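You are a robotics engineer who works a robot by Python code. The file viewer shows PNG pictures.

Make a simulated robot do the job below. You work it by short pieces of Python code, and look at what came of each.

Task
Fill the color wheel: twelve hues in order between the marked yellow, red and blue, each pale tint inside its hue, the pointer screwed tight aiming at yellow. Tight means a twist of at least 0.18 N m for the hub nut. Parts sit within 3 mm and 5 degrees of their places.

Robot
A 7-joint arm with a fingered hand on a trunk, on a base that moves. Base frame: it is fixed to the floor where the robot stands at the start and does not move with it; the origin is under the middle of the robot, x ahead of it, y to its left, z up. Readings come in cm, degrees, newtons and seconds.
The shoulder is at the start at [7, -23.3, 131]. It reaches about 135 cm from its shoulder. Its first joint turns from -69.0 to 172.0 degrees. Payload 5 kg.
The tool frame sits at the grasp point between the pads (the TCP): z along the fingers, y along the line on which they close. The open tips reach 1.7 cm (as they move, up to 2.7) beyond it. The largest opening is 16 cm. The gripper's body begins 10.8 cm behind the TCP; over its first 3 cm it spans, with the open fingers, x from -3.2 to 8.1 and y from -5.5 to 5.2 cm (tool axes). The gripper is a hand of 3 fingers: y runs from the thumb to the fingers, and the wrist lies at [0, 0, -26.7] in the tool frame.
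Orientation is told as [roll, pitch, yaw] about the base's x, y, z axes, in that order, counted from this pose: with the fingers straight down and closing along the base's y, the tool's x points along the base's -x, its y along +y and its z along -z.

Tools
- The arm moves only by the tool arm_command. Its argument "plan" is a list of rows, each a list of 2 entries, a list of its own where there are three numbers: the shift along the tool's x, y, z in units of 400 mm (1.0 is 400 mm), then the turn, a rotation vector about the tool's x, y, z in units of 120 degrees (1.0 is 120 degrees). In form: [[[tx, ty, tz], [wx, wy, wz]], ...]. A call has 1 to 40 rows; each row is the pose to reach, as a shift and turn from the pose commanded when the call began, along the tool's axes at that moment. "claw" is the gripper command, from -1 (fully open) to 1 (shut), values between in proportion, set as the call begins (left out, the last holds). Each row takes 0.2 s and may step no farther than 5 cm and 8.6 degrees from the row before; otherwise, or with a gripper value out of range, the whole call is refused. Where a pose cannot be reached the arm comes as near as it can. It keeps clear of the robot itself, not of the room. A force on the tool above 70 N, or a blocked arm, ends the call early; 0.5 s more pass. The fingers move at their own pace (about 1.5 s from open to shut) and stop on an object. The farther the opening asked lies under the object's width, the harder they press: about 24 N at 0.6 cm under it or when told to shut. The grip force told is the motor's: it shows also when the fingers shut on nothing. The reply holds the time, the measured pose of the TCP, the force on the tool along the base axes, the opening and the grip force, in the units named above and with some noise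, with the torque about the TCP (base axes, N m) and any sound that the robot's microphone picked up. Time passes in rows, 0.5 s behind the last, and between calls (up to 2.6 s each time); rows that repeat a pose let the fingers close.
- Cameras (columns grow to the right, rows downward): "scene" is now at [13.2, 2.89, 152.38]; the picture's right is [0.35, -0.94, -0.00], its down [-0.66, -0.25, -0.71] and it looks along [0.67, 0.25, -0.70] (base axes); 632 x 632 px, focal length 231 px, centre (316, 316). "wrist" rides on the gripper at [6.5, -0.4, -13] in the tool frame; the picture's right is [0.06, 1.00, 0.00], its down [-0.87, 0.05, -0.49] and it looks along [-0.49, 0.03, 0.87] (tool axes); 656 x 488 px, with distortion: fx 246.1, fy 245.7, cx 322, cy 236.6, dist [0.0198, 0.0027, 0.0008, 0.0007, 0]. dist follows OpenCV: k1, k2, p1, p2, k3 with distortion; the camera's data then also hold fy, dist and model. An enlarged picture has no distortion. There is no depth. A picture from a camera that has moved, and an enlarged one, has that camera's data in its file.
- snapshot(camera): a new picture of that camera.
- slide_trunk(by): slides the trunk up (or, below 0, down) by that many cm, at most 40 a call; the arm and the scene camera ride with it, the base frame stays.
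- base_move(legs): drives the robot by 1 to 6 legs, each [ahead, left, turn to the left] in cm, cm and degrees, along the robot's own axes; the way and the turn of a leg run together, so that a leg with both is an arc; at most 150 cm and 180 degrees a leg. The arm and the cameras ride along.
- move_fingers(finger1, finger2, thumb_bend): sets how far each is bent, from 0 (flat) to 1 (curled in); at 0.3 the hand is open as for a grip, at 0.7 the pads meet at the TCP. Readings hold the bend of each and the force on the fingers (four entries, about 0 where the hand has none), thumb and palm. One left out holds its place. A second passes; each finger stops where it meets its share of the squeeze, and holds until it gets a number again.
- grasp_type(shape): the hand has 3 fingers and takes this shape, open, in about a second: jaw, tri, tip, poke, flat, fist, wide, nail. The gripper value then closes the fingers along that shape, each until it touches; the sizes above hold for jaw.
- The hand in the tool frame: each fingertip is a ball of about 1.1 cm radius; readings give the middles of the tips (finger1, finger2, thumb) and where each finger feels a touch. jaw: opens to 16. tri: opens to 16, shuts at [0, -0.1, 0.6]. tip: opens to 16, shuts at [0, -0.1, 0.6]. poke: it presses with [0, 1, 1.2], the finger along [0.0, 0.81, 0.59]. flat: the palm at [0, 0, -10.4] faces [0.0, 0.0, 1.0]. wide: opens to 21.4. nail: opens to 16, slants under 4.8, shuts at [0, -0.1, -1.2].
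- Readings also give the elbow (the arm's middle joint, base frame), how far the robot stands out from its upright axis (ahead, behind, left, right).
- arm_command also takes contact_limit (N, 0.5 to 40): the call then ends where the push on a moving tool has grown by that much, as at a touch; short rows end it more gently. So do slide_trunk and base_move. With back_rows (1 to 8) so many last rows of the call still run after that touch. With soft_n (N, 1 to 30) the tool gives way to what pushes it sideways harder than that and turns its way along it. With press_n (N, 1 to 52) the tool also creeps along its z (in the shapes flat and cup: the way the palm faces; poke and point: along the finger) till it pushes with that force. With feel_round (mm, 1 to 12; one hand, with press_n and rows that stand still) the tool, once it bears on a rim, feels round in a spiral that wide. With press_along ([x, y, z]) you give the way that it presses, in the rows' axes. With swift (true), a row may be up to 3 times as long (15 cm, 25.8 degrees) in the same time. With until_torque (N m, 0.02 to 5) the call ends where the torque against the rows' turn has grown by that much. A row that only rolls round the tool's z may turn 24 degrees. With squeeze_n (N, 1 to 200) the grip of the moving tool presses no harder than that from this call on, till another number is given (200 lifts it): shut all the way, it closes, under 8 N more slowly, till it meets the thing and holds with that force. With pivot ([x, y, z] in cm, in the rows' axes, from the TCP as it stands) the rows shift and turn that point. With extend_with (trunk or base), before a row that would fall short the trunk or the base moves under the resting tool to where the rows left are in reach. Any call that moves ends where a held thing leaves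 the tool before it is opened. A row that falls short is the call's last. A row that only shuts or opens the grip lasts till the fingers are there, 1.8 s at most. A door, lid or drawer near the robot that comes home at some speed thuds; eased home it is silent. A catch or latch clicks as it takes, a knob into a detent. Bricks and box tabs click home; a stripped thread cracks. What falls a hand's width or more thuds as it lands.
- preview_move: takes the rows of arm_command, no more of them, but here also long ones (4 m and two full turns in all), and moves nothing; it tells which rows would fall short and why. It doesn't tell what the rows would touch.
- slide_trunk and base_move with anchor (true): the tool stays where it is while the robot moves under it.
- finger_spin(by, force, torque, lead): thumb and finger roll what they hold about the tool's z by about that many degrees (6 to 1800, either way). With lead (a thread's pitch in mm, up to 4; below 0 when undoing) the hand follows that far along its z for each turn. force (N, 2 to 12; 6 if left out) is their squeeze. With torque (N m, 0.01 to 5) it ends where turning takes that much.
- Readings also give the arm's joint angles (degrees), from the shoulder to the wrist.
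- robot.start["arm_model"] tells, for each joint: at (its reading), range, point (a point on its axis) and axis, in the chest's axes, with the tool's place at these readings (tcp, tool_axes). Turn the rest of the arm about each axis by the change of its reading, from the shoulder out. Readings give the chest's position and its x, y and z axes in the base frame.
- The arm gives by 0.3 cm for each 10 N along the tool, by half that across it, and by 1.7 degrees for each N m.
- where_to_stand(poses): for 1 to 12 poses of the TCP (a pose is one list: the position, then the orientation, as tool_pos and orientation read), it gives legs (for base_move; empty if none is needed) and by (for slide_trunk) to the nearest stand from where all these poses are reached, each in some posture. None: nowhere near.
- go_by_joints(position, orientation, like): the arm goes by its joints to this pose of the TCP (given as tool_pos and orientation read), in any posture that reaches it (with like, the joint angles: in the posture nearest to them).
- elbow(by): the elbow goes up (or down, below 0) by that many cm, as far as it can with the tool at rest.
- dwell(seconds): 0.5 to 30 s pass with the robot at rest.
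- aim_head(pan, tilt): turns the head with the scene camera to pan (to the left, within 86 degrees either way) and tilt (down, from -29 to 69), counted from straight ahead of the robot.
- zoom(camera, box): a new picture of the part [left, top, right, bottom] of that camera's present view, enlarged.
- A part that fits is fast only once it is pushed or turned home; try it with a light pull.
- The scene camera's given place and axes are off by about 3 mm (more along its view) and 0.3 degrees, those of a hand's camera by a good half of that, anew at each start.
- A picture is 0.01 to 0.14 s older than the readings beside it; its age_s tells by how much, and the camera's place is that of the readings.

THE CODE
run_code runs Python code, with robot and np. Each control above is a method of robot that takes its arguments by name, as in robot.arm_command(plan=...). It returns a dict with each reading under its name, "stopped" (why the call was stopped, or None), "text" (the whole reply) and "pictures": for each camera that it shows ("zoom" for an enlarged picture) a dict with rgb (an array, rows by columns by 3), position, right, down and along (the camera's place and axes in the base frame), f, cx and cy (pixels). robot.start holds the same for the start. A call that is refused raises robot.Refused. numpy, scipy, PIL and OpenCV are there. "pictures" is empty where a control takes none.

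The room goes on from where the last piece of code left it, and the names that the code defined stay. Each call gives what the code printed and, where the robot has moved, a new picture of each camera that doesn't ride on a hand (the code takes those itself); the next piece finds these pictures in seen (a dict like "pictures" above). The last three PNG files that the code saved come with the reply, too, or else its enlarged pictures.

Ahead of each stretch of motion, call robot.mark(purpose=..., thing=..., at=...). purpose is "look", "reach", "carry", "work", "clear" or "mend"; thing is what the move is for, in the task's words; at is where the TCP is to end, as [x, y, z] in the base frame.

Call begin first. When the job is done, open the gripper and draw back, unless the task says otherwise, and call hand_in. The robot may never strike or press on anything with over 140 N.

Request:
begin()

```text
The code runs in /workdir/runs/start0.
time: 0.0
tool_pos: [46.26, 36.06, 113.28]
orientation: [-0.1, 0.2, 0.0]
contact_force: [-0.4, -0.8, -0.7]
moment: [-0.02, 0.01, 0.01]
finger_gap: 15.99
grasp_force: 0.1
shape: jaw
bend: [0.3, 0.3, 0.3]
finger forces: [0.1, 0.1, 0.1, 0.1, 0.0, 0.0]
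fingertips: [[1.51, 8.93, 0.69], [-1.44, 9.03, 0.75], [0.02, -9.21, 0.49]]
joint angles: [133.1, -15.5, -104.0, 102.8, -53.6, 34.2, 124.4]
elbow: [46.43, -4.83, 166.44]
trunk travel left (down, up): [-70.0, 24.0]
robot x, y, heading: [0.06, -0.32, 0.2]
stands out: [56.3, 28.0, 46.3, 31.8]
chest position: [0.52, 0.05, 130.98]
chest axes: [[1.0, 0.0, -0.0036], [0.0, 1.0, -0.0001], [0.0036, 0.0001, 1.0]]
head pan, tilt: [20.6, 44.5]
at 0 s; pictures: scene
```

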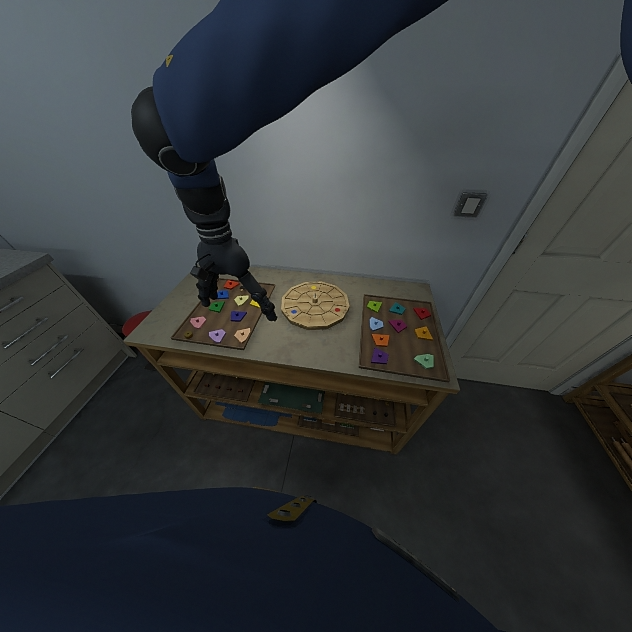

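```python
from PIL import Image
import cv2, json
print(robot.start.keys())
print({k:v for k,v in robot.start.items() if k not in ('pictures',)})
def save(p,name):
    Image.fromarray(p['rgb']).save(name)
P={}
for n,b in [('wheel',[265,255,365,355]),('left',[170,260,280,370]),('right',[350,285,460,395])]:
    r=robot.zoom(camera='scene',box=b)
    P[n]=r['pictures']['zoom']
    print({k:v for k,v in P[n].items() if k!='rgb'},P[n]['rgb'].shape)
    save(P[n],n+'.png')
```

```text
dict_keys(['stopped', 'text', 'time', 'tool_pos', 'orientation', 'contact_force', 'moment', 'finger_gap', 'grasp_force', 'shape', 'bend', 'finger forces', 'fingertips', 'joint angles', 'elbow', 'trunk travel left (down, up)', 'robot x, y, heading', 'stands out', 'chest position', 'chest axes', 'head pan, tilt', 'pictures', 'arm_model'])
{'stopped': None, 'text': 'time: 0.0\ntool_pos: [46.26, 36.06, 113.28]\norientation: [-0.1, 0.2, 0.0]\ncontact_force: [-0.4, -0.8, -0.7]\nmoment: [-0.02, 0.01, 0.01]\nfinger_gap: 15.99\ngrasp_force: 0.1\nshape: jaw\nbend: [0.3, 0.3, 0.3]\nfinger forces: [0.1, 0.1, 0.1, 0.1, 0.0, 0.0]\nfingertips: [[1.51, 8.93, 0.69], [-1.44, 9.03, 0.75], [0.02, -9.21, 0.49]]\njoint angles: [133.1, -15.5, -104.0, 102.8, -53.6, 34.2, 124.4]\nelbow: [46.43, -4.83, 166.44]\ntrunk travel left (down, up): [-70.0, 24.0]\nrobot x, y, heading: [0.06, -0.32, 0.2]\nstands out: [56.3, 28.0, 46.3, 31.8]\nchest position: [0.52, 0.05, 130.98]\nchest axes: [[1.0, 0.0, -0.0036], [0.0, 1.0, -0.0001], [0.0036, 0.0001, 1.0]]\nhead pan, tilt: [20.6, 44.5]', 'time': 0.0, 'tool_pos': [46.26, 36.06, 113.28], 'orientation': [-0.1, 0.2, 0.0], 'contact_force': [-0.4, -0.8, -0.7], 'moment': [-0.02, 0.01, 0.01], 'finger_gap': 15.99, 'grasp_force': 0.1, 'shape': 'jaw', 'bend': [0.3, 0.3, 0.3], 'finger forces':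 [0.1, 0.1, 0.1, 0.1, 0.0, 0.0], 'fingertips': [[1.51, 8.93, 0.69], [-1.44, 9.03, 0.75], [0.02, -9.21, 0.49]], 'joint angles': [133.1, -15.5, -104.0, 102.8, -53.6, 34.2, 124.4], 'elbow': [46.43, -4.83, 166.44], 'trunk travel left (down, up)': [-70.0, 24.0], 'robot x, y, heading': [0.06, -0.32, 0.2], 'stands out': [56.3, 28.0, 46.3, 31.8], 'chest position': [0.52, 0.05, 130.98], 'chest axes': [[1.0, 0.0, -0.0036], [0.0, 1.0, -0.0001], [0.0036, 0.0001, 1.0]], 'head pan, tilt': [20.6, 44.5], 'arm_model': {'at': [133.07, -15.46, -104.04, 102.79, -53.65, 34.17, 124.36], 'range': [[-66.0, 170.0], [-23.0, 147.0], [-147.0, 147.0], [2.0, 144.0], [-84.0, 84.0], [-115.0, 115.0], [-172.0, 172.0]], 'point': [[6.53, -14.54, 0.08], [6.53, -23.34, 0.07], [18.35, -18.85, 11.21], [45.86, -4.85, 35.84], [40.92, 33.09, 17.13], [45.33, 36.08, 9.37], [45.37, 36.08, 3.87]], 'axis': [[0.0, -1.0, -0.0001], [0.6855, 0.0001, -0.7281], [0.7018, 0.2665, 0.6607], [-0.7121, 0.2338, 0.662], [0.6795, 0.467, 0.5659], [-0.5645, 0.8254, -0.0033], [0.0062, 0.0002, -1.0]], 'slides': [False, False, False, False, False, False, False], 'tcp': [45.5, 36.08, -17.31], 'tool_axes': [[-1.0, -0.0001, -0.0062], [-0.0001, 1.0, 0.0002], [0.0062, 0.0002, -1.0]]}}
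{'position': array([ 13.2 ,   2.89, 152.38]), 'right': array([ 0.3511, -0.9363, -0.0011]), 'down': array([-0.6586, -0.2461, -0.7111]), 'along': array([ 0.6656,  0.2504, -0.7031]), 'f': 1460.9, 'cx': 322.3, 'cy': 385.5, 'age_s': 0.043} (632, 632, 3)
{'position': array([ 13.2 ,   2.89, 152.38]), 'right': array([ 0.3511, -0.9363, -0.0011]), 'down': array([-0.6586, -0.2461, -0.7111]), 'along': array([ 0.6656,  0.2504, -0.7031]), 'f': 1328.0, 'cx': 838.8, 'cy': 321.7, 'age_s': 0.043} (632, 632, 3)
{'position': array([ 13.2 ,   2.89, 152.38]), 'right': array([ 0.3511, -0.9363, -0.0011]), 'down': array([-0.6586, -0.2461, -0.7111]), 'along': array([ 0.6656,  0.2504, -0.7031]), 'f': 1328.0, 'cx': -195.3, 'cy': 178.1, 'age_s': 0.043} (632, 632, 3)
at 0 s; pictures: wheel.png, left.png, right.png
```

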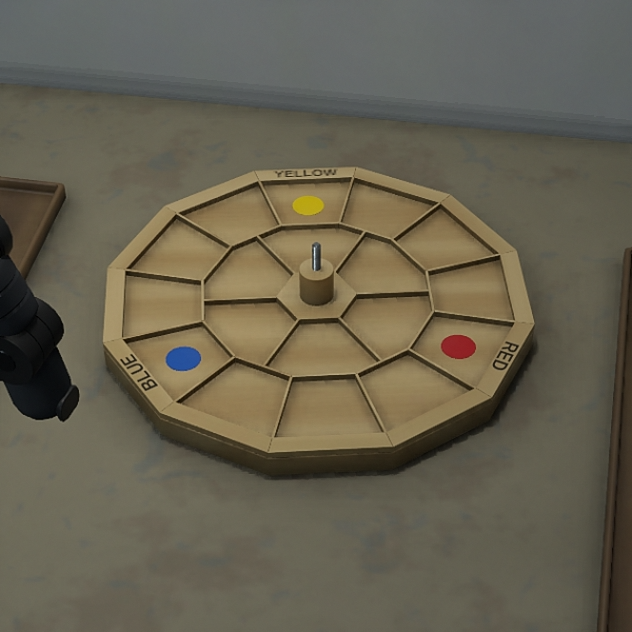

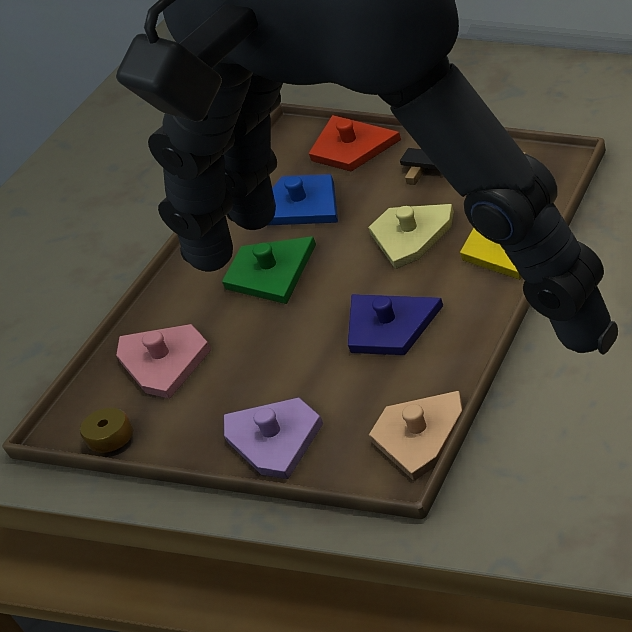

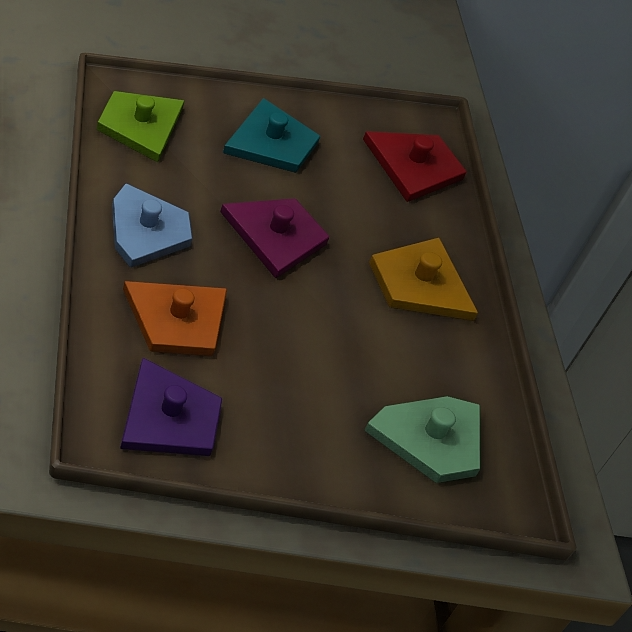

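```python
r=robot.snapshot(camera='wrist')
W0=r['pictures']['wrist']
print({k:v for k,v in W0.items() if k!='rgb'})
print(r['text'])
Image.fromarray(W0['rgb']).resize((1312,976),Image.LANCZOS).save('w0.png')
S0=robot.start['pictures']['scene']
print({k:v for k,v in S0.items() if k!='rgb'})
```

```text
{'position': array([ 39.81,  35.65, 126.3 ]), 'right': array([-0.0602,  0.9981,  0.0015]), 'down': array([0.8703, 0.0518, 0.4898]), 'along': array([ 0.4888,  0.0307, -0.8718]), 'f': 246.1, 'cx': 322.0, 'cy': 236.6, 'fy': 245.7, 'dist': array([0.0198, 0.0027, 0.0008, 0.0007, 0.    ]), 'model': 'radial', 'age_s': 0.047}
taken
{'position': array([ 13.2 ,   2.89, 152.38]), 'right': array([ 0.3511, -0.9363, -0.0011]), 'down': array([-0.6586, -0.2461, -0.7111]), 'along': array([ 0.6656,  0.2504, -0.7031]), 'f': 231.1, 'cx': 316.0, 'cy': 316.0, 'age_s': 0.043}
at 0 s; pictures: w0.png
```

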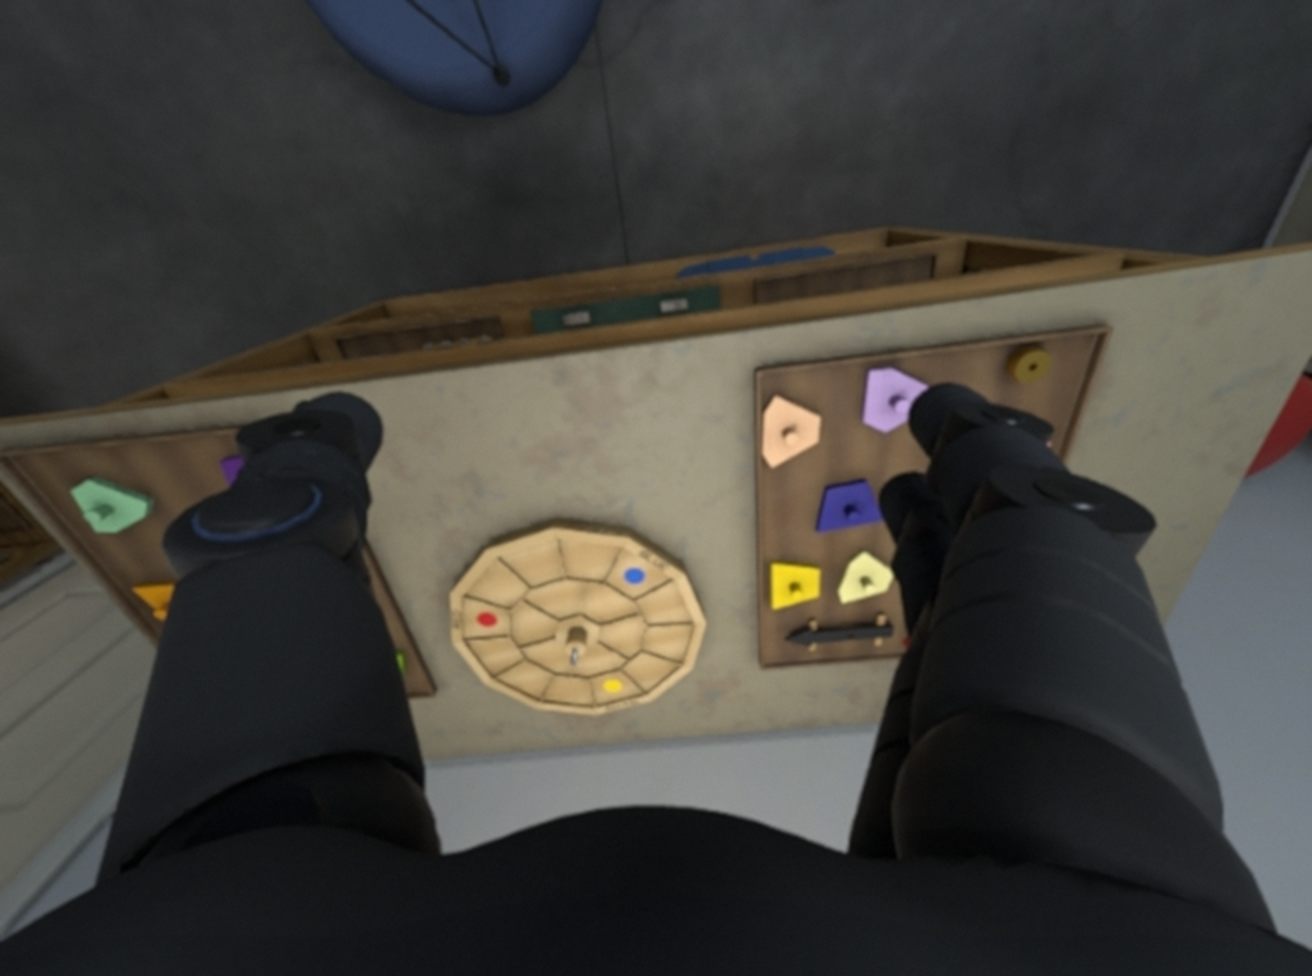

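```python
for n,b in [('wwheel',[215,240,365,380]),('wleft',[370,155,560,345]),('wptr',[375,265,465,345])]:
    r=robot.zoom(camera='wrist',box=b)
    P[n]=r['pictures']['zoom']
    print({k:v for k,v in P[n].items() if k!='rgb'},P[n]['rgb'].shape)
    save(P[n],n+'.png')
```

```text
{'position': array([ 39.81,  35.65, 126.3 ]), 'right': array([-0.0602,  0.9981,  0.0015]), 'down': array([0.8703, 0.0518, 0.4898]), 'along': array([ 0.4888,  0.0307, -0.8718]), 'f': 864.9, 'cx': 440.0, 'cy': -11.8, 'age_s': 0.047} (489, 656, 3)
{'position': array([ 39.81,  35.65, 126.3 ]), 'right': array([-0.0602,  0.9981,  0.0015]), 'down': array([0.8703, 0.0518, 0.4898]), 'along': array([ 0.4888,  0.0307, -0.8718]), 'f': 634.7, 'cx': -33.9, 'cy': 210.3, 'age_s': 0.047} (489, 656, 3)
{'position': array([ 39.81,  35.65, 126.3 ]), 'right': array([-0.0602,  0.9981,  0.0015]), 'down': array([0.8703, 0.0518, 0.4898]), 'along': array([ 0.4888,  0.0307, -0.8718]), 'f': 1507.5, 'cx': -267.5, 'cy': -172.5, 'age_s': 0.047} (489, 656, 3)
at 0 s; pictures: wwheel.png, wleft.png, wptr.png
```

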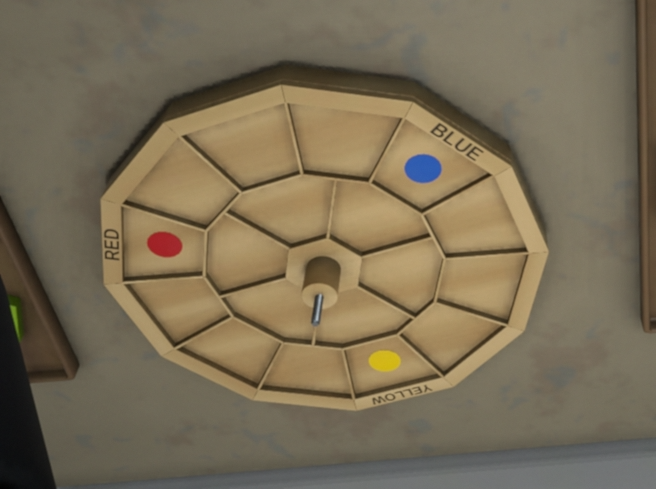

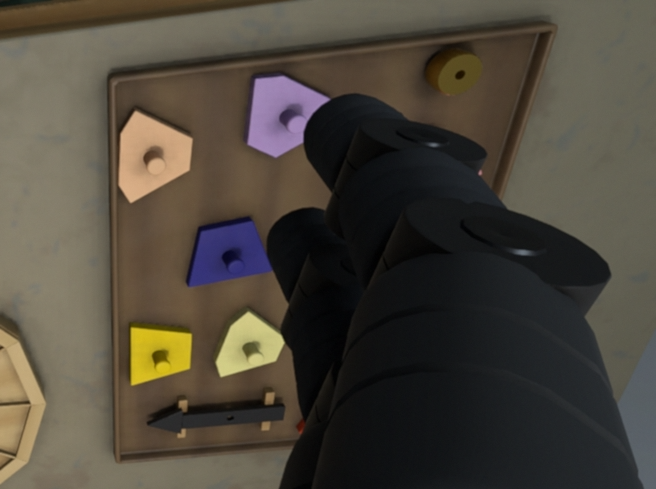

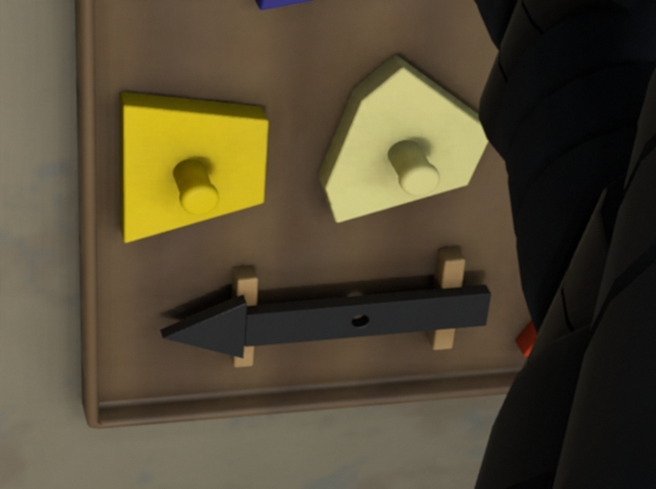

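```python
from scipy.spatial.transform import Rotation as Rot
from scipy.optimize import least_squares
def ray(p,u,v):
    if 'dist' in p and p.get('dist') is not None and np.any(p['dist']):
        K=np.array([[p['f'],0,p['cx']],[0,p.get('fy',p['f']),p['cy']],[0,0,1]])
        x,y=cv2.undistortPoints(np.array([[[u,v]]],float),K,np.array(p['dist']))[0,0]
    else:
        x=(u-p['cx'])/p['f'];y=(v-p['cy'])/p.get('fy',p['f'])
    d=x*np.array(p['right'])+y*np.array(p['down'])+np.array(p['along'])
    return np.array(p['position'],float),d/np.linalg.norm(d)
def onz(p,u,v,z):
    o,d=ray(p,u,v); return o+d*(z-o[2])/d[2]
def proj(p,X):
    X=np.atleast_2d(X)-np.array(p['position'])
    x=X@p['right'];y=X@p['down'];z=X@p['along']
    x=x/z;y=y/z
    if 'dist' in p and p.get('dist') is not None:
        k1,k2,p1,p2,k3=p['dist'];r2=x*x+y*y
        s=1+k1*r2+k2*r2*r2+k3*r2**3
        x,y=x*s+2*p1*x*y+p2*(r2+2*x*x),y*s+p1*(r2+2*y*y)+2*p2*x*y
    return np.stack([p['cx']+p['f']*x,p['cy']+p.get('fy',p['f'])*y],1)
def tri(obs):
    A=np.zeros((3,3));b=np.zeros(3);rs=[]
    for p,u,v in obs:
        o,d=ray(p,u,v);M=np.eye(3)-np.outer(d,d);A+=M;b+=M@o;rs.append((o,d))
    X=np.linalg.solve(A,b)
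    return X,[np.linalg.norm(np.cross(X-o,d)) for o,d in rs]
np.set_printoptions(precision=2,suppress=True,linewidth=150)
for n,o in dict(
 yel=[(P['wheel'],308,205),(P['wwheel'],384.5,361)],
 red=[(P['wheel'],458.5,346.5),(P['wwheel'],164.5,244)],
 blue=[(P['wheel'],183,358.5),(P['wwheel'],422.5,168)],
 screwtop=[(P['wheel'],316,244),(P['wwheel'],316,323)],
 hubtop=[(P['wheel'],316.5,268),(P['wwheel'],319.5,295)],
 peachknob=[(P['left'],414,411),(P['wleft'],155.5,166)],
 lavknob=[(P['left'],265,415),(P['wleft'],297,124)],
 indknob=[(P['left'],383,303),(P['wleft'],235,266)],
 pyknob=[(P['left'],405,212),(P['wleft'],255,359)],
 nut=[(P['left'],103,423),(P['wleft'],460,75)],
 traycorner=[(P['left'],423,512),(P['wleft'],112,76)],
 traycorner2=[(P['left'],8,449),(P['wleft'],553,26)],
 traycorner3=[(P['left'],603,141),(P['wleft'],117,459)],
 peachtip=[(P['left'],459,391),(P['wleft'],131,202)],
 ).items(): print(n,*tri(o))
```

```text
yel [95.4  34.97 84.16] [np.float64(0.1552383342708988), np.float64(0.15523833427089745)]
red [84.5  19.81 84.03] [np.float64(0.14855002869220515), np.float64(0.1485500286922314)]
blue [76.53 36.8  84.36] [np.float64(0.139338845657309), np.float64(0.1393388456573005)]
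screwtop [85.62 30.61 89.05] [np.float64(0.1715532804468014), np.float64(0.17155328044677745)]
hubtop [85.56 30.57 86.93] [np.float64(0.20671769915609114), np.float64(0.2067176991560762)]
peachknob [58.11 50.06 86.05] [np.float64(0.0777986619713562), np.float64(0.07779866197138112)]
lavknob [54.27 58.87 86.3 ] [np.float64(0.01301541532312578), np.float64(0.013015415323149248)]
indknob [65.9  57.69 86.41] [np.float64(0.09034421186563517), np.float64(0.09034421186559426)]
pyknob [74.94 61.81 86.53] [np.float64(0.11510909781427175), np.float64(0.11510909781425335)]
nut [50.58 69.36 85.2 ] [np.float64(0.12171441812317707), np.float64(0.12171441812317806)]
traycorner [52.72 46.58 83.3 ] [np.float64(0.10020763450964164), np.float64(0.10020763450964687)]
traycorner2 [47.42 75.43 83.49] [np.float64(0.07600478341347428), np.float64(0.0760047834134756)]
traycorner3 [91.73 53.98 83.36] [np.float64(0.2459004146246923), np.float64(0.2459004146246982)]
peachtip [62.07 49.52 84.14] [np.float64(0.08226786712349714), np.float64(0.08226786712348784)]
at 0 s; pictures: none, as the robot has not moved
```

```python
def rect(p,c,half,z,res=0.04,ang=0):
    n=int(2*half/res)
    a=(np.arange(n)-n/2+0.5)*res
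    U,V=np.meshgrid(a,a)   # picture up = +x, right = -y
    ca,sa=np.cos(np.radians(ang)),np.sin(np.radians(ang))
    dx,dy=-V,-U
    X=np.stack([c[0]+ca*dx-sa*dy,c[1]+sa*dx+ca*dy,np.full_like(U,z)],-1).reshape(-1,3)
    uv=proj(p,X).reshape(n,n,2).astype(np.float32)
    return cv2.remap(p['rgb'],uv[...,0],uv[...,1],cv2.INTER_CUBIC)
Image.fromarray(rect(P['wheel'],(85.5,30.6),16,84.6,0.032)).save('a.png')
Image.fromarray(rect(P['wwheel'],(85.5,30.6),16,84.6,0.032)).save('b.png')
c=onz(P['right'],290,260,84);print(c)
Image.fromarray(rect(P['right'],c,26,84,0.05)).save('c.png')
```

```text
[82.12 -6.89 84.  ]
at 0 s; pictures: a.png, b.png, c.png
```

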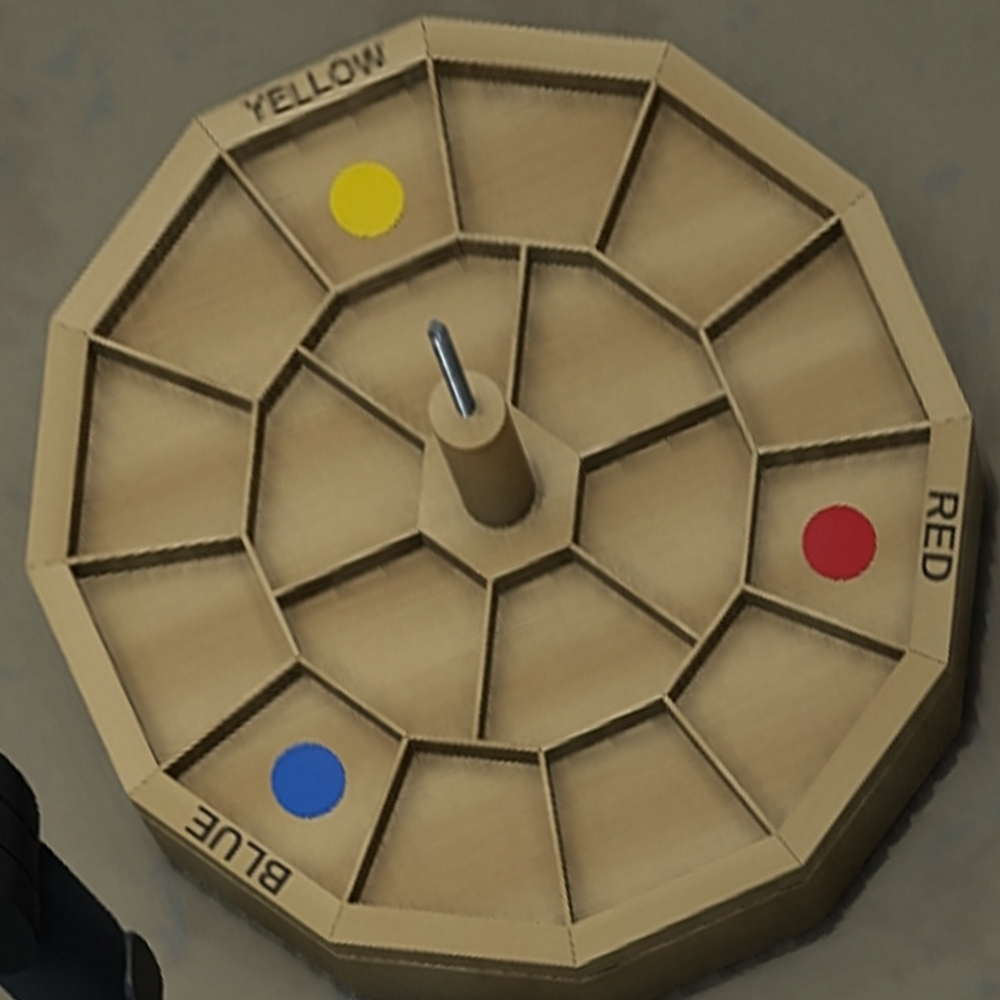

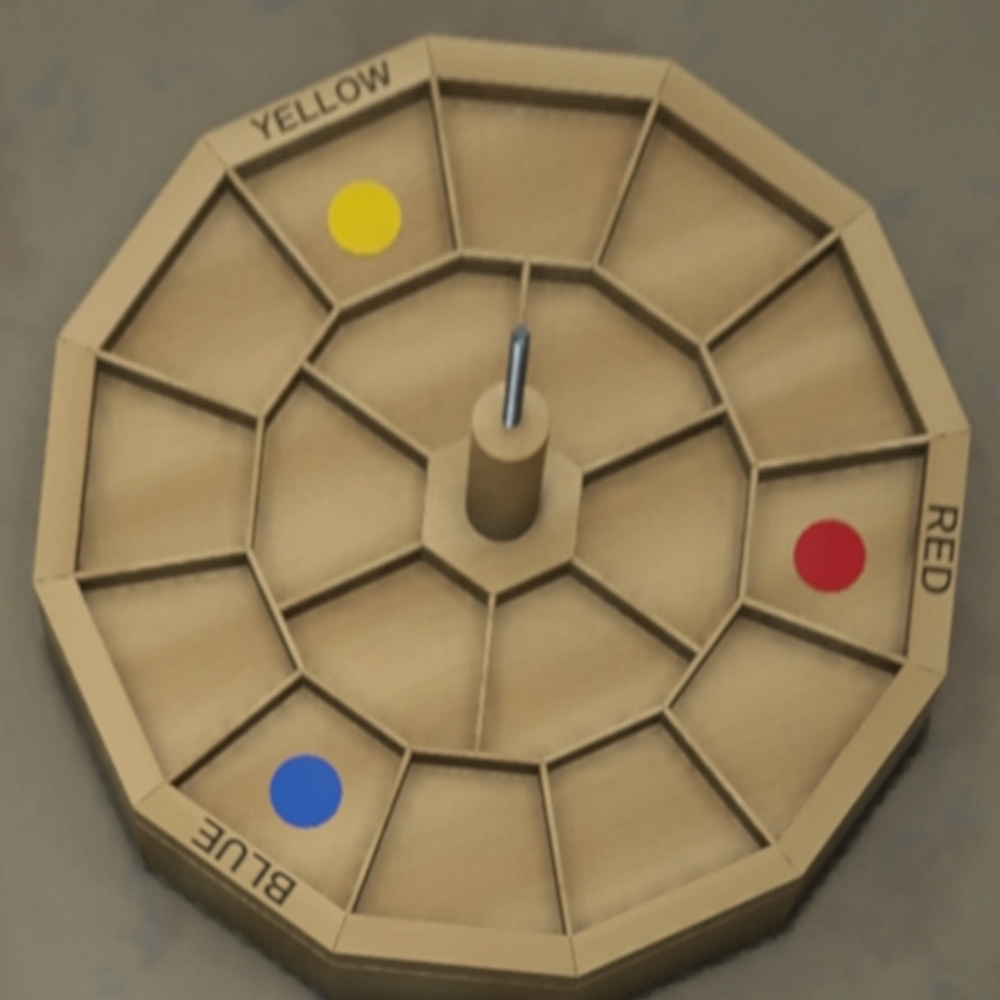

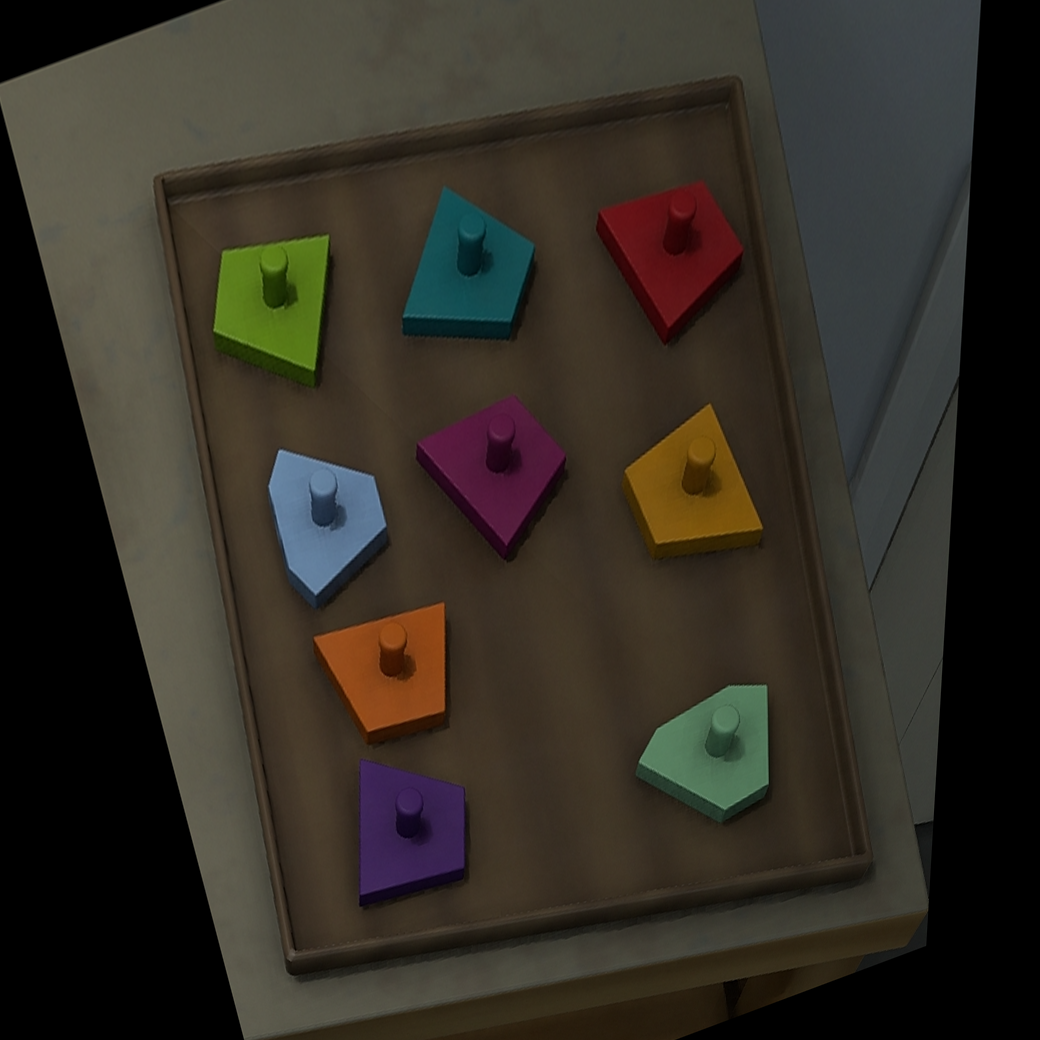

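```python
ZK=86.0
rough={}
for n,(p,u,v) in dict(
 red_orange=('left',344,124),blue=('left',294,183),green=('left',262,249),pale_yellow=('left',405,212),blue_violet=('left',383,303),
 pink=('left',153,338),lavender=('left',265,415),peach=('left',414,411),
 yellow_green=('right',145,102),blue_green=('right',278,120),red=('right',424,143),light_blue=('right',151,206),red_violet=('right',283,214),
 yellow_orange=('right',431,259),orange=('right',183,295),violet=('right',175,393),pale_green=('right',443,417)).items():
    rough[n]=onz(P[p],u,v,ZK)
rough['yellow']=onz(P['wptr'],199,197,ZK)
rough['pointer']=onz(P['wptr'],360,320,84.5)
rough['nut']=onz(P['wleft'],460,75,85)
for k,v in rough.items(): print(k,v)
poses=[[*rough[k][:2],86,0,0,10] for k in ['red_orange','pink','nut','red','pale_green','violet','yellow_green','peach']]+[[96,35,86,0,0,10],[*rough['red_orange'][:2],98,0,0,10],[*rough['red'][:2],98,0,0,10]]
r=robot.where_to_stand(poses=[[float(x) for x in p] for p in poses]);print(r)
```

```text
red_orange [83.58 73.61 86.  ]
blue [75.56 72.63 86.  ]
green [68.12 69.95 86.  ]
pale_yellow [75.59 62.32 86.  ]
blue_violet [66.32 58.01 86.  ]
pink [57.64 71.1  86.  ]
lavender [54.45 59.13 86.  ]
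peach [58.22 50.06 86.  ]
yellow_green [92.67  5.35 86.  ]
blue_green [94.11 -4.27 86.  ]
red [ 95.28 -14.53  86.  ]
light_blue [81.89  2.99 86.  ]
red_violet [84.31 -5.7  86.  ]
yellow_orange [ 83.5  -15.43  86.  ]
orange [74.52 -0.4  86.  ]
violet [66.48 -1.21 86.  ]
pale_green [ 70.35 -16.58  86.  ]
yellow [76.47 54.55 86.  ]
pointer [83.78 62.87 84.5 ]
nut [50.67 69.38 85.  ]
{'stopped': None, 'text': 'legs: [[15.0, 37.5, 0.0]]\nby: 0.0', 'legs': [[15.0, 37.5, 0.0]], 'by': 0.0, 'pictures': {}}
at 0 s; pictures: scene
```

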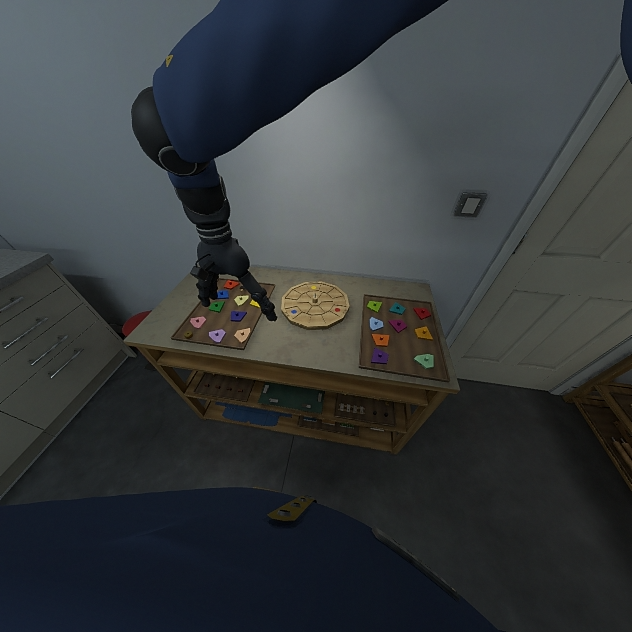

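```python
AM=robot.start['arm_model']
AT=np.array(AM['at']);RNG=np.array(AM['range']);PT=np.array(AM['point']);AX=np.array(AM['axis']);AX=AX/np.linalg.norm(AX,axis=1)[:,None]
def fk(q,full=False):
    R=np.eye(3);t=np.zeros(3);pts=[];axs=[]
    for i in range(7):
        pts.append(R@PT[i]+t);axs.append(R@AX[i])
        Ri=Rot.from_rotvec(AX[i]*np.radians(q[i]-AT[i])).as_matrix()
        t=t+R@(PT[i]-Ri@PT[i]);R=R@Ri
    p=R@np.array(AM['tcp'])+t;Rt=R@np.array(AM['tool_axes']).T
    return (p,Rt,np.array(pts),np.array(axs)) if full else (p,Rt)
R0=np.diag([-1.,1,-1])
def ori2R(o): return Rot.from_euler('xyz',o,degrees=True).as_matrix()@R0
def R2ori(R): return Rot.from_matrix(R@R0.T).as_euler('xyz',degrees=True)
def ik(p,R,q0,w=0.002):
    def f(q):
        a,b=fk(q)
        return np.r_[a-p,Rot.from_matrix(b@R.T).as_rotvec()*30,w*(q-q0)]
    s=least_squares(f,np.clip(q0,RNG[:,0]+1,RNG[:,1]-1),bounds=(RNG[:,0],RNG[:,1]))
    return s.x,np.linalg.norm(s.fun[:6])
print(fk(AT,True))
def tochest(X,stand,zc):
    Rz=Rot.from_euler('z',stand[2],degrees=True).as_matrix()
    return Rz.T@(np.array(X)-np.array([stand[0],stand[1],zc])),Rz
tg=dict(rough);tg['wheel']=np.array([85.5,30.6,86]);tg['wy']=np.array([95.5,35,86])
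for stand,zc in [((15,40,0),131),((14,42,10),131),((14,42,10),116),((14,42,10),106)]:
    print(stand,zc)
    for k in ['red_orange','pink','nut','peach','red','pale_green','violet','wheel','wy']:
        pc,Rz=tochest([*tg[k][:2],86],stand,zc)
        q,e=ik(pc,Rz.T@ori2R([0,0,0]),AT)
        print('  ',k,np.round(q),round(e,2),'elbow',fk(q,True)[2][3].round())
```

```text
(array([ 45.5 ,  36.08, -17.31]), array([[-1.  , -0.  ,  0.01],
       [-0.  ,  1.  ,  0.  ],
       [-0.01,  0.  , -1.  ]]), array([[  6.53, -14.54,   0.08],
       [  6.53, -23.34,   0.07],
       [ 18.35, -18.85,  11.21],
       [ 45.86,  -4.85,  35.84],
       [ 40.92,  33.09,  17.13],
       [ 45.33,  36.08,   9.37],
       [ 45.37,  36.08,   3.87]]), array([[ 0.  , -1.  , -0.  ],
       [ 0.69,  0.  , -0.73],
       [ 0.7 ,  0.27,  0.66],
       [-0.71,  0.23,  0.66],
       [ 0.68,  0.47,  0.57],
       [-0.56,  0.83, -0.  ],
       [ 0.01,  0.  , -1.  ]]))
(15, 40, 0) 131
   red_orange [ 110.  -21. -131.   79.  -45.   27.  105.] 0.0 elbow [56. -0. 15.]
   pink [ 114.  -22. -120.  109.  -46.   10.  129.] 0.0 elbow [54.  1. 19.]
   nut [ 113.  -23. -116.  116.  -49.    5.  135.] 0.0 elbow [54.  2. 18.]
   peach [ 114.   -4. -127.  129.  -46.   -2.  124.] 0.0 elbow [ 58. -16.  21.]
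   red [ 114.   47. -147.   86.  -52.   19.   37.] 0.0 elbow [ 44. -63.  14.]
   pale_green [ 127.   75. -147.  116.  -67.   -1.   36.] 0.0 elbow [ 22. -77.   8.]
   violet [ 123.   62. -147.  130.  -60.   -5.   59.] 0.0 elbow [ 32. -72.  13.]
   wheel [ 116.   16. -142.  109.  -41.   11.   86.] 0.0 elbow [ 57. -37.  21.]
   wy [ 113.    9. -143.   93.  -40.   20.   83.] 0.0 elbow [ 59. -30.  19.]
(14, 42, 10) 131
   red_orange [ 110.   -8. -133.   87.  -45.   22.  106.] 0.0 elbow [ 59. -13.  17.]
   pink [ 113.  -11. -124.  115.  -47.    6.  132.] 0.0 elbow [57. -9. 20.]
   nut [ 113.  -14. -121.  121.  -47.    2.  140.] 0.0 elbow [57. -7. 20.]
   peach [ 114.    7. -131.  134.  -47.   -6.  126.] 0.0 elbow [ 59. -27.  20.]
   red [ 119.   63. -147.   87.  -60.   14.   31.] 0.0 elbow [ 32. -72.  10.]
   pale_green [ 108.   95. -118.  115.  -81.   -6.   30.] 0.0 elbow [  5. -80.  -2.]
   violet [ 114.   87. -130.  131.  -78.   -9.   53.] 0.0 elbow [ 13. -79.   0.]
   wheel [ 118.   29. -147.  114.  -43.    8.   85.] 0.0 elbow [ 52. -49.  21.]
   wy [ 115.   22. -147.   99.  -41.   17.   82.] 0.0 elbow [ 55. -43.  20.]
(14, 42, 10) 116
   red_orange [ 121.   -5. -127.   90.  -49.   31.  106.] 0.0 elbow [ 56. -15.  27.]
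   pink [ 124.   -6. -114.  118.  -50.   18.  133.] 0.0 elbow [ 53. -14.  30.]
   nut [ 125.   -7. -110.  125.  -50.   15.  141.] 0.0 elbow [ 52. -13.  31.]
   peach [ 127.   13. -121.  139.  -50.   10.  129.] 0.0 elbow [ 52. -33.  32.]
   red [ 133.   63. -147.   88.  -73.   18.   28.] 0.0 elbow [ 28. -73.  16.]
   pale_green [ 142.   84. -147.  112.  -84.    4.   35.] 10.66 elbow [ 14. -79.   5.]
   violet [ 147.   78. -147.  134.  -84.    7.   61.] 3.78 elbow [ 16. -78.   9.]
   wheel [ 131.   32. -143.  117.  -50.   19.   85.] 0.0 elbow [ 45. -51.  30.]
   wy [ 127.   24. -144.  102.  -48.   26.   81.] 0.0 elbow [ 50. -44.  29.]
(14, 42, 10) 106
   red_orange [ 127.   -4. -125.   89.  -52.   38.  105.] 0.0 elbow [ 52. -16.  32.]
   pink [ 131.   -2. -108.  118.  -53.   27.  132.] 0.0 elbow [ 50. -18.  36.]
   nut [ 132.   -3. -104.  125.  -53.   26.  141.] 0.0 elbow [ 49. -17.  37.]
   peach [ 135.   18. -114.  138.  -53.   23.  128.] 0.0 elbow [ 46. -38.  38.]
   red [ 140.   61. -147.   86.  -81.   22.   25.] 0.0 elbow [ 27. -72.  20.]
   pale_green [ 148.   78. -147.  111.  -84.   12.   38.] 15.78 elbow [ 16. -78.  10.]
   violet [ 156.   70. -147.  135.  -84.   18.   65.] 6.84 elbow [ 18. -75.  18.]
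   wheel [ 139.   33. -141.  116.  -55.   27.   83.] 0.0 elbow [ 41. -52.  35.]
   wy [ 134.   24. -143.  101.  -52.   33.   79.] 0.0 elbow [ 46. -44.  34.]
at 0 s; pictures: none, as the robot has not moved
```

```python
def zoom_at(cam,base,X,half):
    u,v=proj(base,X)[0]
    H,W=base['rgb'].shape[:2]
    hx=half;hy=half*H/W
    u=float(np.clip(u,hx,W-hx));v=float(np.clip(v,hy,H-hy))
    r=robot.zoom(camera=cam,box=[u-hx,v-hy,u+hx,v+hy])
    return r['pictures']['zoom']
Z0={}
for n,X in dict(wheel=[85.5,30.6,84.6],r1=[88,-5,84],r2=[73,-7,84],l1=[60,60,84],l2=[76,66,84]).items():
    Z0[n]=zoom_at('scene',S0,np.array(X),52.6)
print({k:v for k,v in Z0['wheel'].items() if k!='rgb'})
for u,v in [(250,56),(160,5),(298,5)]:
    print([onz(W0,u,v,z) for z in (5,20,35)])
for stand,zc in [((11,37,0),131),((10,37,4),131)]:
    print(stand,zc)
    for k in ['red_orange','pink','nut','peach','red','pale_green','violet','wheel','wy']:
        pc,Rz=tochest([*tg[k][:2],86],stand,zc)
        q,e=ik(pc,Rz.T@ori2R([0,0,0]),AT)
        print('  ',k,np.round(q),round(e,2),'elbow',fk(q,True)[2][3].round())
Image.fromarray(cv2.resize(Z0['wheel']['rgb'][200:360,236:396],None,fx=6,fy=6,interpolation=cv2.INTER_CUBIC)).save('a.png')
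```

```text
{'position': array([ 13.2 ,   2.89, 152.38]), 'right': array([ 0.35, -0.94, -0.  ]), 'down': array([-0.66, -0.25, -0.71]), 'along': array([ 0.67,  0.25, -0.7 ]), 'f': 1388.6, 'cx': 322.6, 'cy': 400.1, 'age_s': 0.043}
[array([27.31,  6.42,  5.  ]), array([28.86, 10.03, 20.  ]), array([30.4 , 13.65, 35.  ])]
[array([ 14.84, -24.65,   5.  ]), array([ 17.92, -17.19,  20.  ]), array([21.01, -9.74, 35.  ])]
[array([11.26, 25.26,  5.  ]), array([14.79, 26.55, 20.  ]), array([18.32, 27.83, 35.  ])]
(11, 37, 0) 131
   red_orange [ 105.  -23. -129.   68.  -52.   29.   96.] 0.0 elbow [56.  1. 11.]
   pink [ 113.  -23. -121.  102.  -47.   13.  124.] 0.0 elbow [54.  2. 18.]
   nut [ 112.  -23. -117.  109.  -50.    8.  130.] 0.0 elbow [54.  2. 17.]
   peach [ 114.   -5. -127.  123.  -45.    2.  121.] 0.0 elbow [ 58. -15.  21.]
   red [ 112.   41. -147.   81.  -51.   22.   39.] 0.0 elbow [ 48. -59.  14.]
   pale_green [ 124.   67. -147.  114.  -62.    2.   40.] 0.0 elbow [ 28. -74.  11.]
   violet [ 121.   55. -147.  127.  -56.   -3.   62.] 0.0 elbow [ 37. -68.  15.]
   wheel [ 115.   12. -141.  103.  -41.   15.   85.] 0.0 elbow [ 58. -33.  21.]
   wy [ 112.    5. -143.   86.  -40.   25.   82.] 0.0 elbow [ 60. -26.  18.]
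(10, 37, 4) 131
   red_orange [ 108.  -20. -134.   71.  -45.   31.  102.] 0.0 elbow [56. -1. 14.]
   pink [ 113.  -19. -123.  103.  -46.   13.  125.] 0.0 elbow [55. -2. 19.]
   nut [ 114.  -20. -120.  111.  -47.    9.  132.] 0.0 elbow [54. -1. 19.]
   peach [ 114.   -1. -128.  124.  -46.    1.  121.] 0.0 elbow [ 59. -19.  21.]
   red [ 113.   47. -147.   82.  -53.   21.   38.] 0.0 elbow [ 44. -63.  13.]
   pale_green [ 126.   74. -147.  114.  -67.    0.   39.] 0.0 elbow [ 22. -77.   8.]
   violet [ 123.   61. -147.  127.  -59.   -4.   61.] 0.0 elbow [ 32. -72.  13.]
   wheel [ 115.   17. -143.  104.  -41.   14.   85.] 0.0 elbow [ 57. -37.  21.]
   wy [ 112.   10. -144.   87.  -40.   24.   82.] 0.0 elbow [ 59. -30.  18.]
at 0 s; pictures: a.png
```

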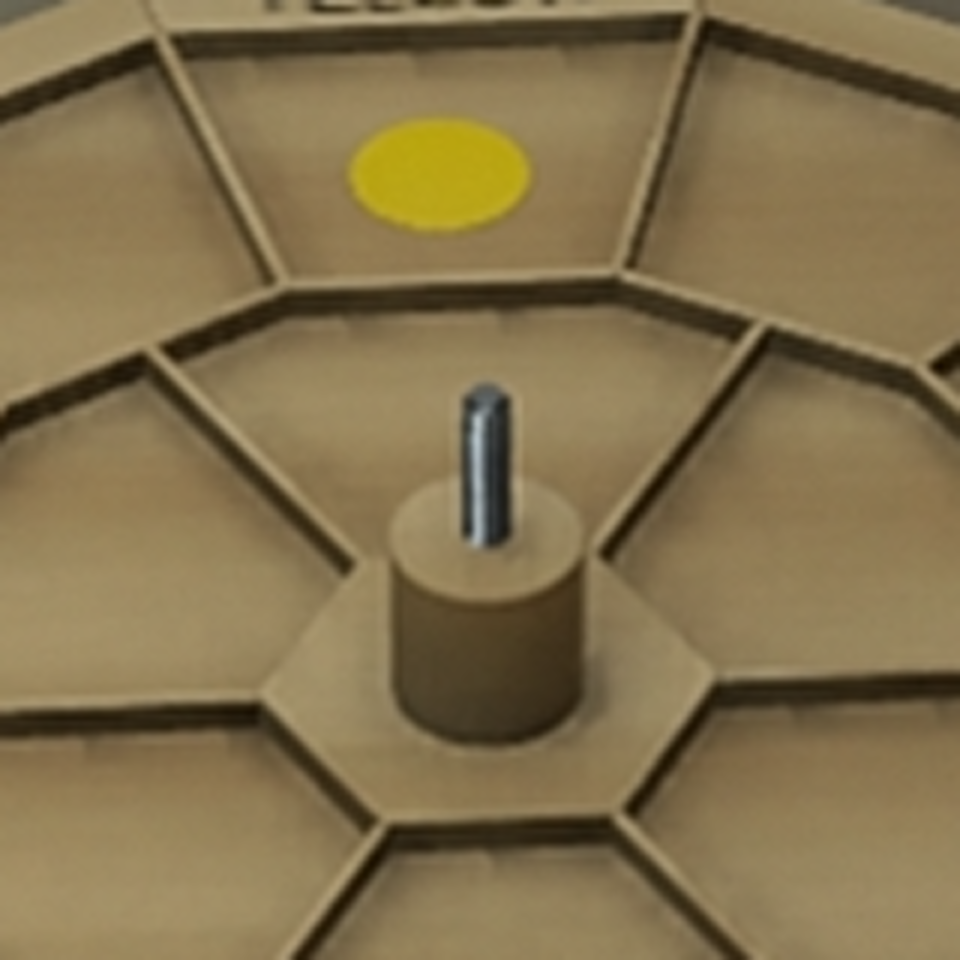

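```python
robot.mark(purpose='reach',thing='the hue pieces and the color wheel',at=[53,78,113])
r=robot.base_move(legs=[[11.5,37.5,5]])
print(r['text']);print(r['pictures'].keys())
ST=r
```

```text
time: 2.8
tool_pos: [53.27, 77.04, 113.25]
orientation: [-0.1, 0.0, 4.7]
contact_force: [0.7, -0.1, 0.0]
moment: [-0.01, 0.0, -0.01]
finger_gap: 16.0
grasp_force: 0.1
shape: jaw
bend: [0.3, 0.3, 0.3]
finger forces: [0.1, 0.0, 0.0, 0.1, 0.0, 0.0]
fingertips: [[1.46, 9.0, 0.59], [-1.54, 9.02, 0.63], [0.02, -9.21, 0.49]]
joint angles: [133.0, -15.5, -104.1, 102.7, -53.6, 34.2, 124.3]
elbow: [56.47, 36.29, 166.63]
trunk travel left (down, up): [-70.0, 24.0]
robot x, y, heading: [9.8, 37.19, 4.4]
stands out: [56.3, 28.0, 46.4, 31.7]
chest position: [10.49, 37.43, 130.95]
chest axes: [[0.9967, 0.081, -0.0037], [-0.081, 0.9967, -0.0006], [0.0036, 0.0009, 1.0]]
head pan, tilt: [20.6, 44.5]
dict_keys([])
at 3 s; pictures: scene
```

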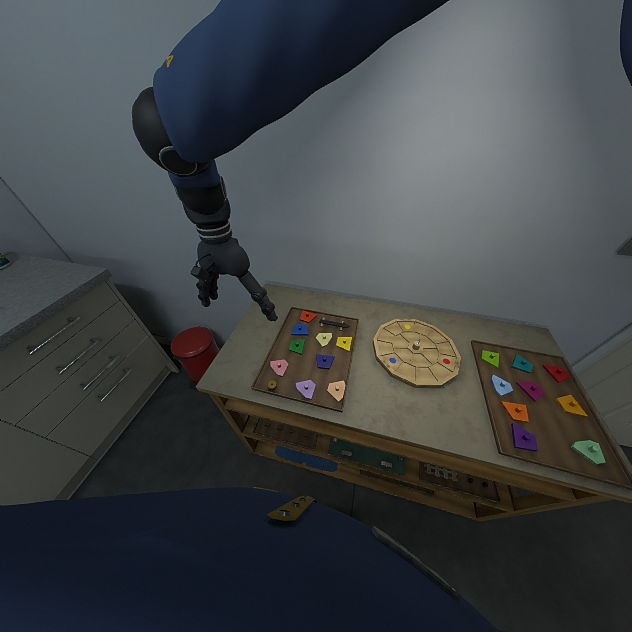

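```python
S1=seen['scene']
print({k:v for k,v in S1.items() if k!='rgb'})
Z1={}
for n,X in dict(wheel=[85.5,30.6,84.6],r1=[92,-4,84],r2=[78,0,84],r3=[78,-15,84],r4=[68,-2,84],r5=[69,-15,84],l1=[58,61,84],l2=[77,65,84]).items():
    Z1[n]=zoom_at('scene',S1,np.array(X),52.6)
W1=robot.snapshot(camera='wrist')['pictures']['wrist']
save(Z1['l1'],'a.png');save(Z1['l2'],'b.png');Image.fromarray(W1['rgb']).resize((1312,976),Image.LANCZOS).save('c.png')
```

```text
{'position': array([ 22.94,  41.39, 152.38]), 'right': array([ 0.43, -0.9 , -0.  ]), 'down': array([-0.64, -0.3 , -0.71]), 'along': array([ 0.64,  0.3 , -0.7 ]), 'f': 231.1, 'cx': 316.0, 'cy': 316.0, 'age_s': 0.049}
at 3 s; pictures: a.png, b.png, c.png
```

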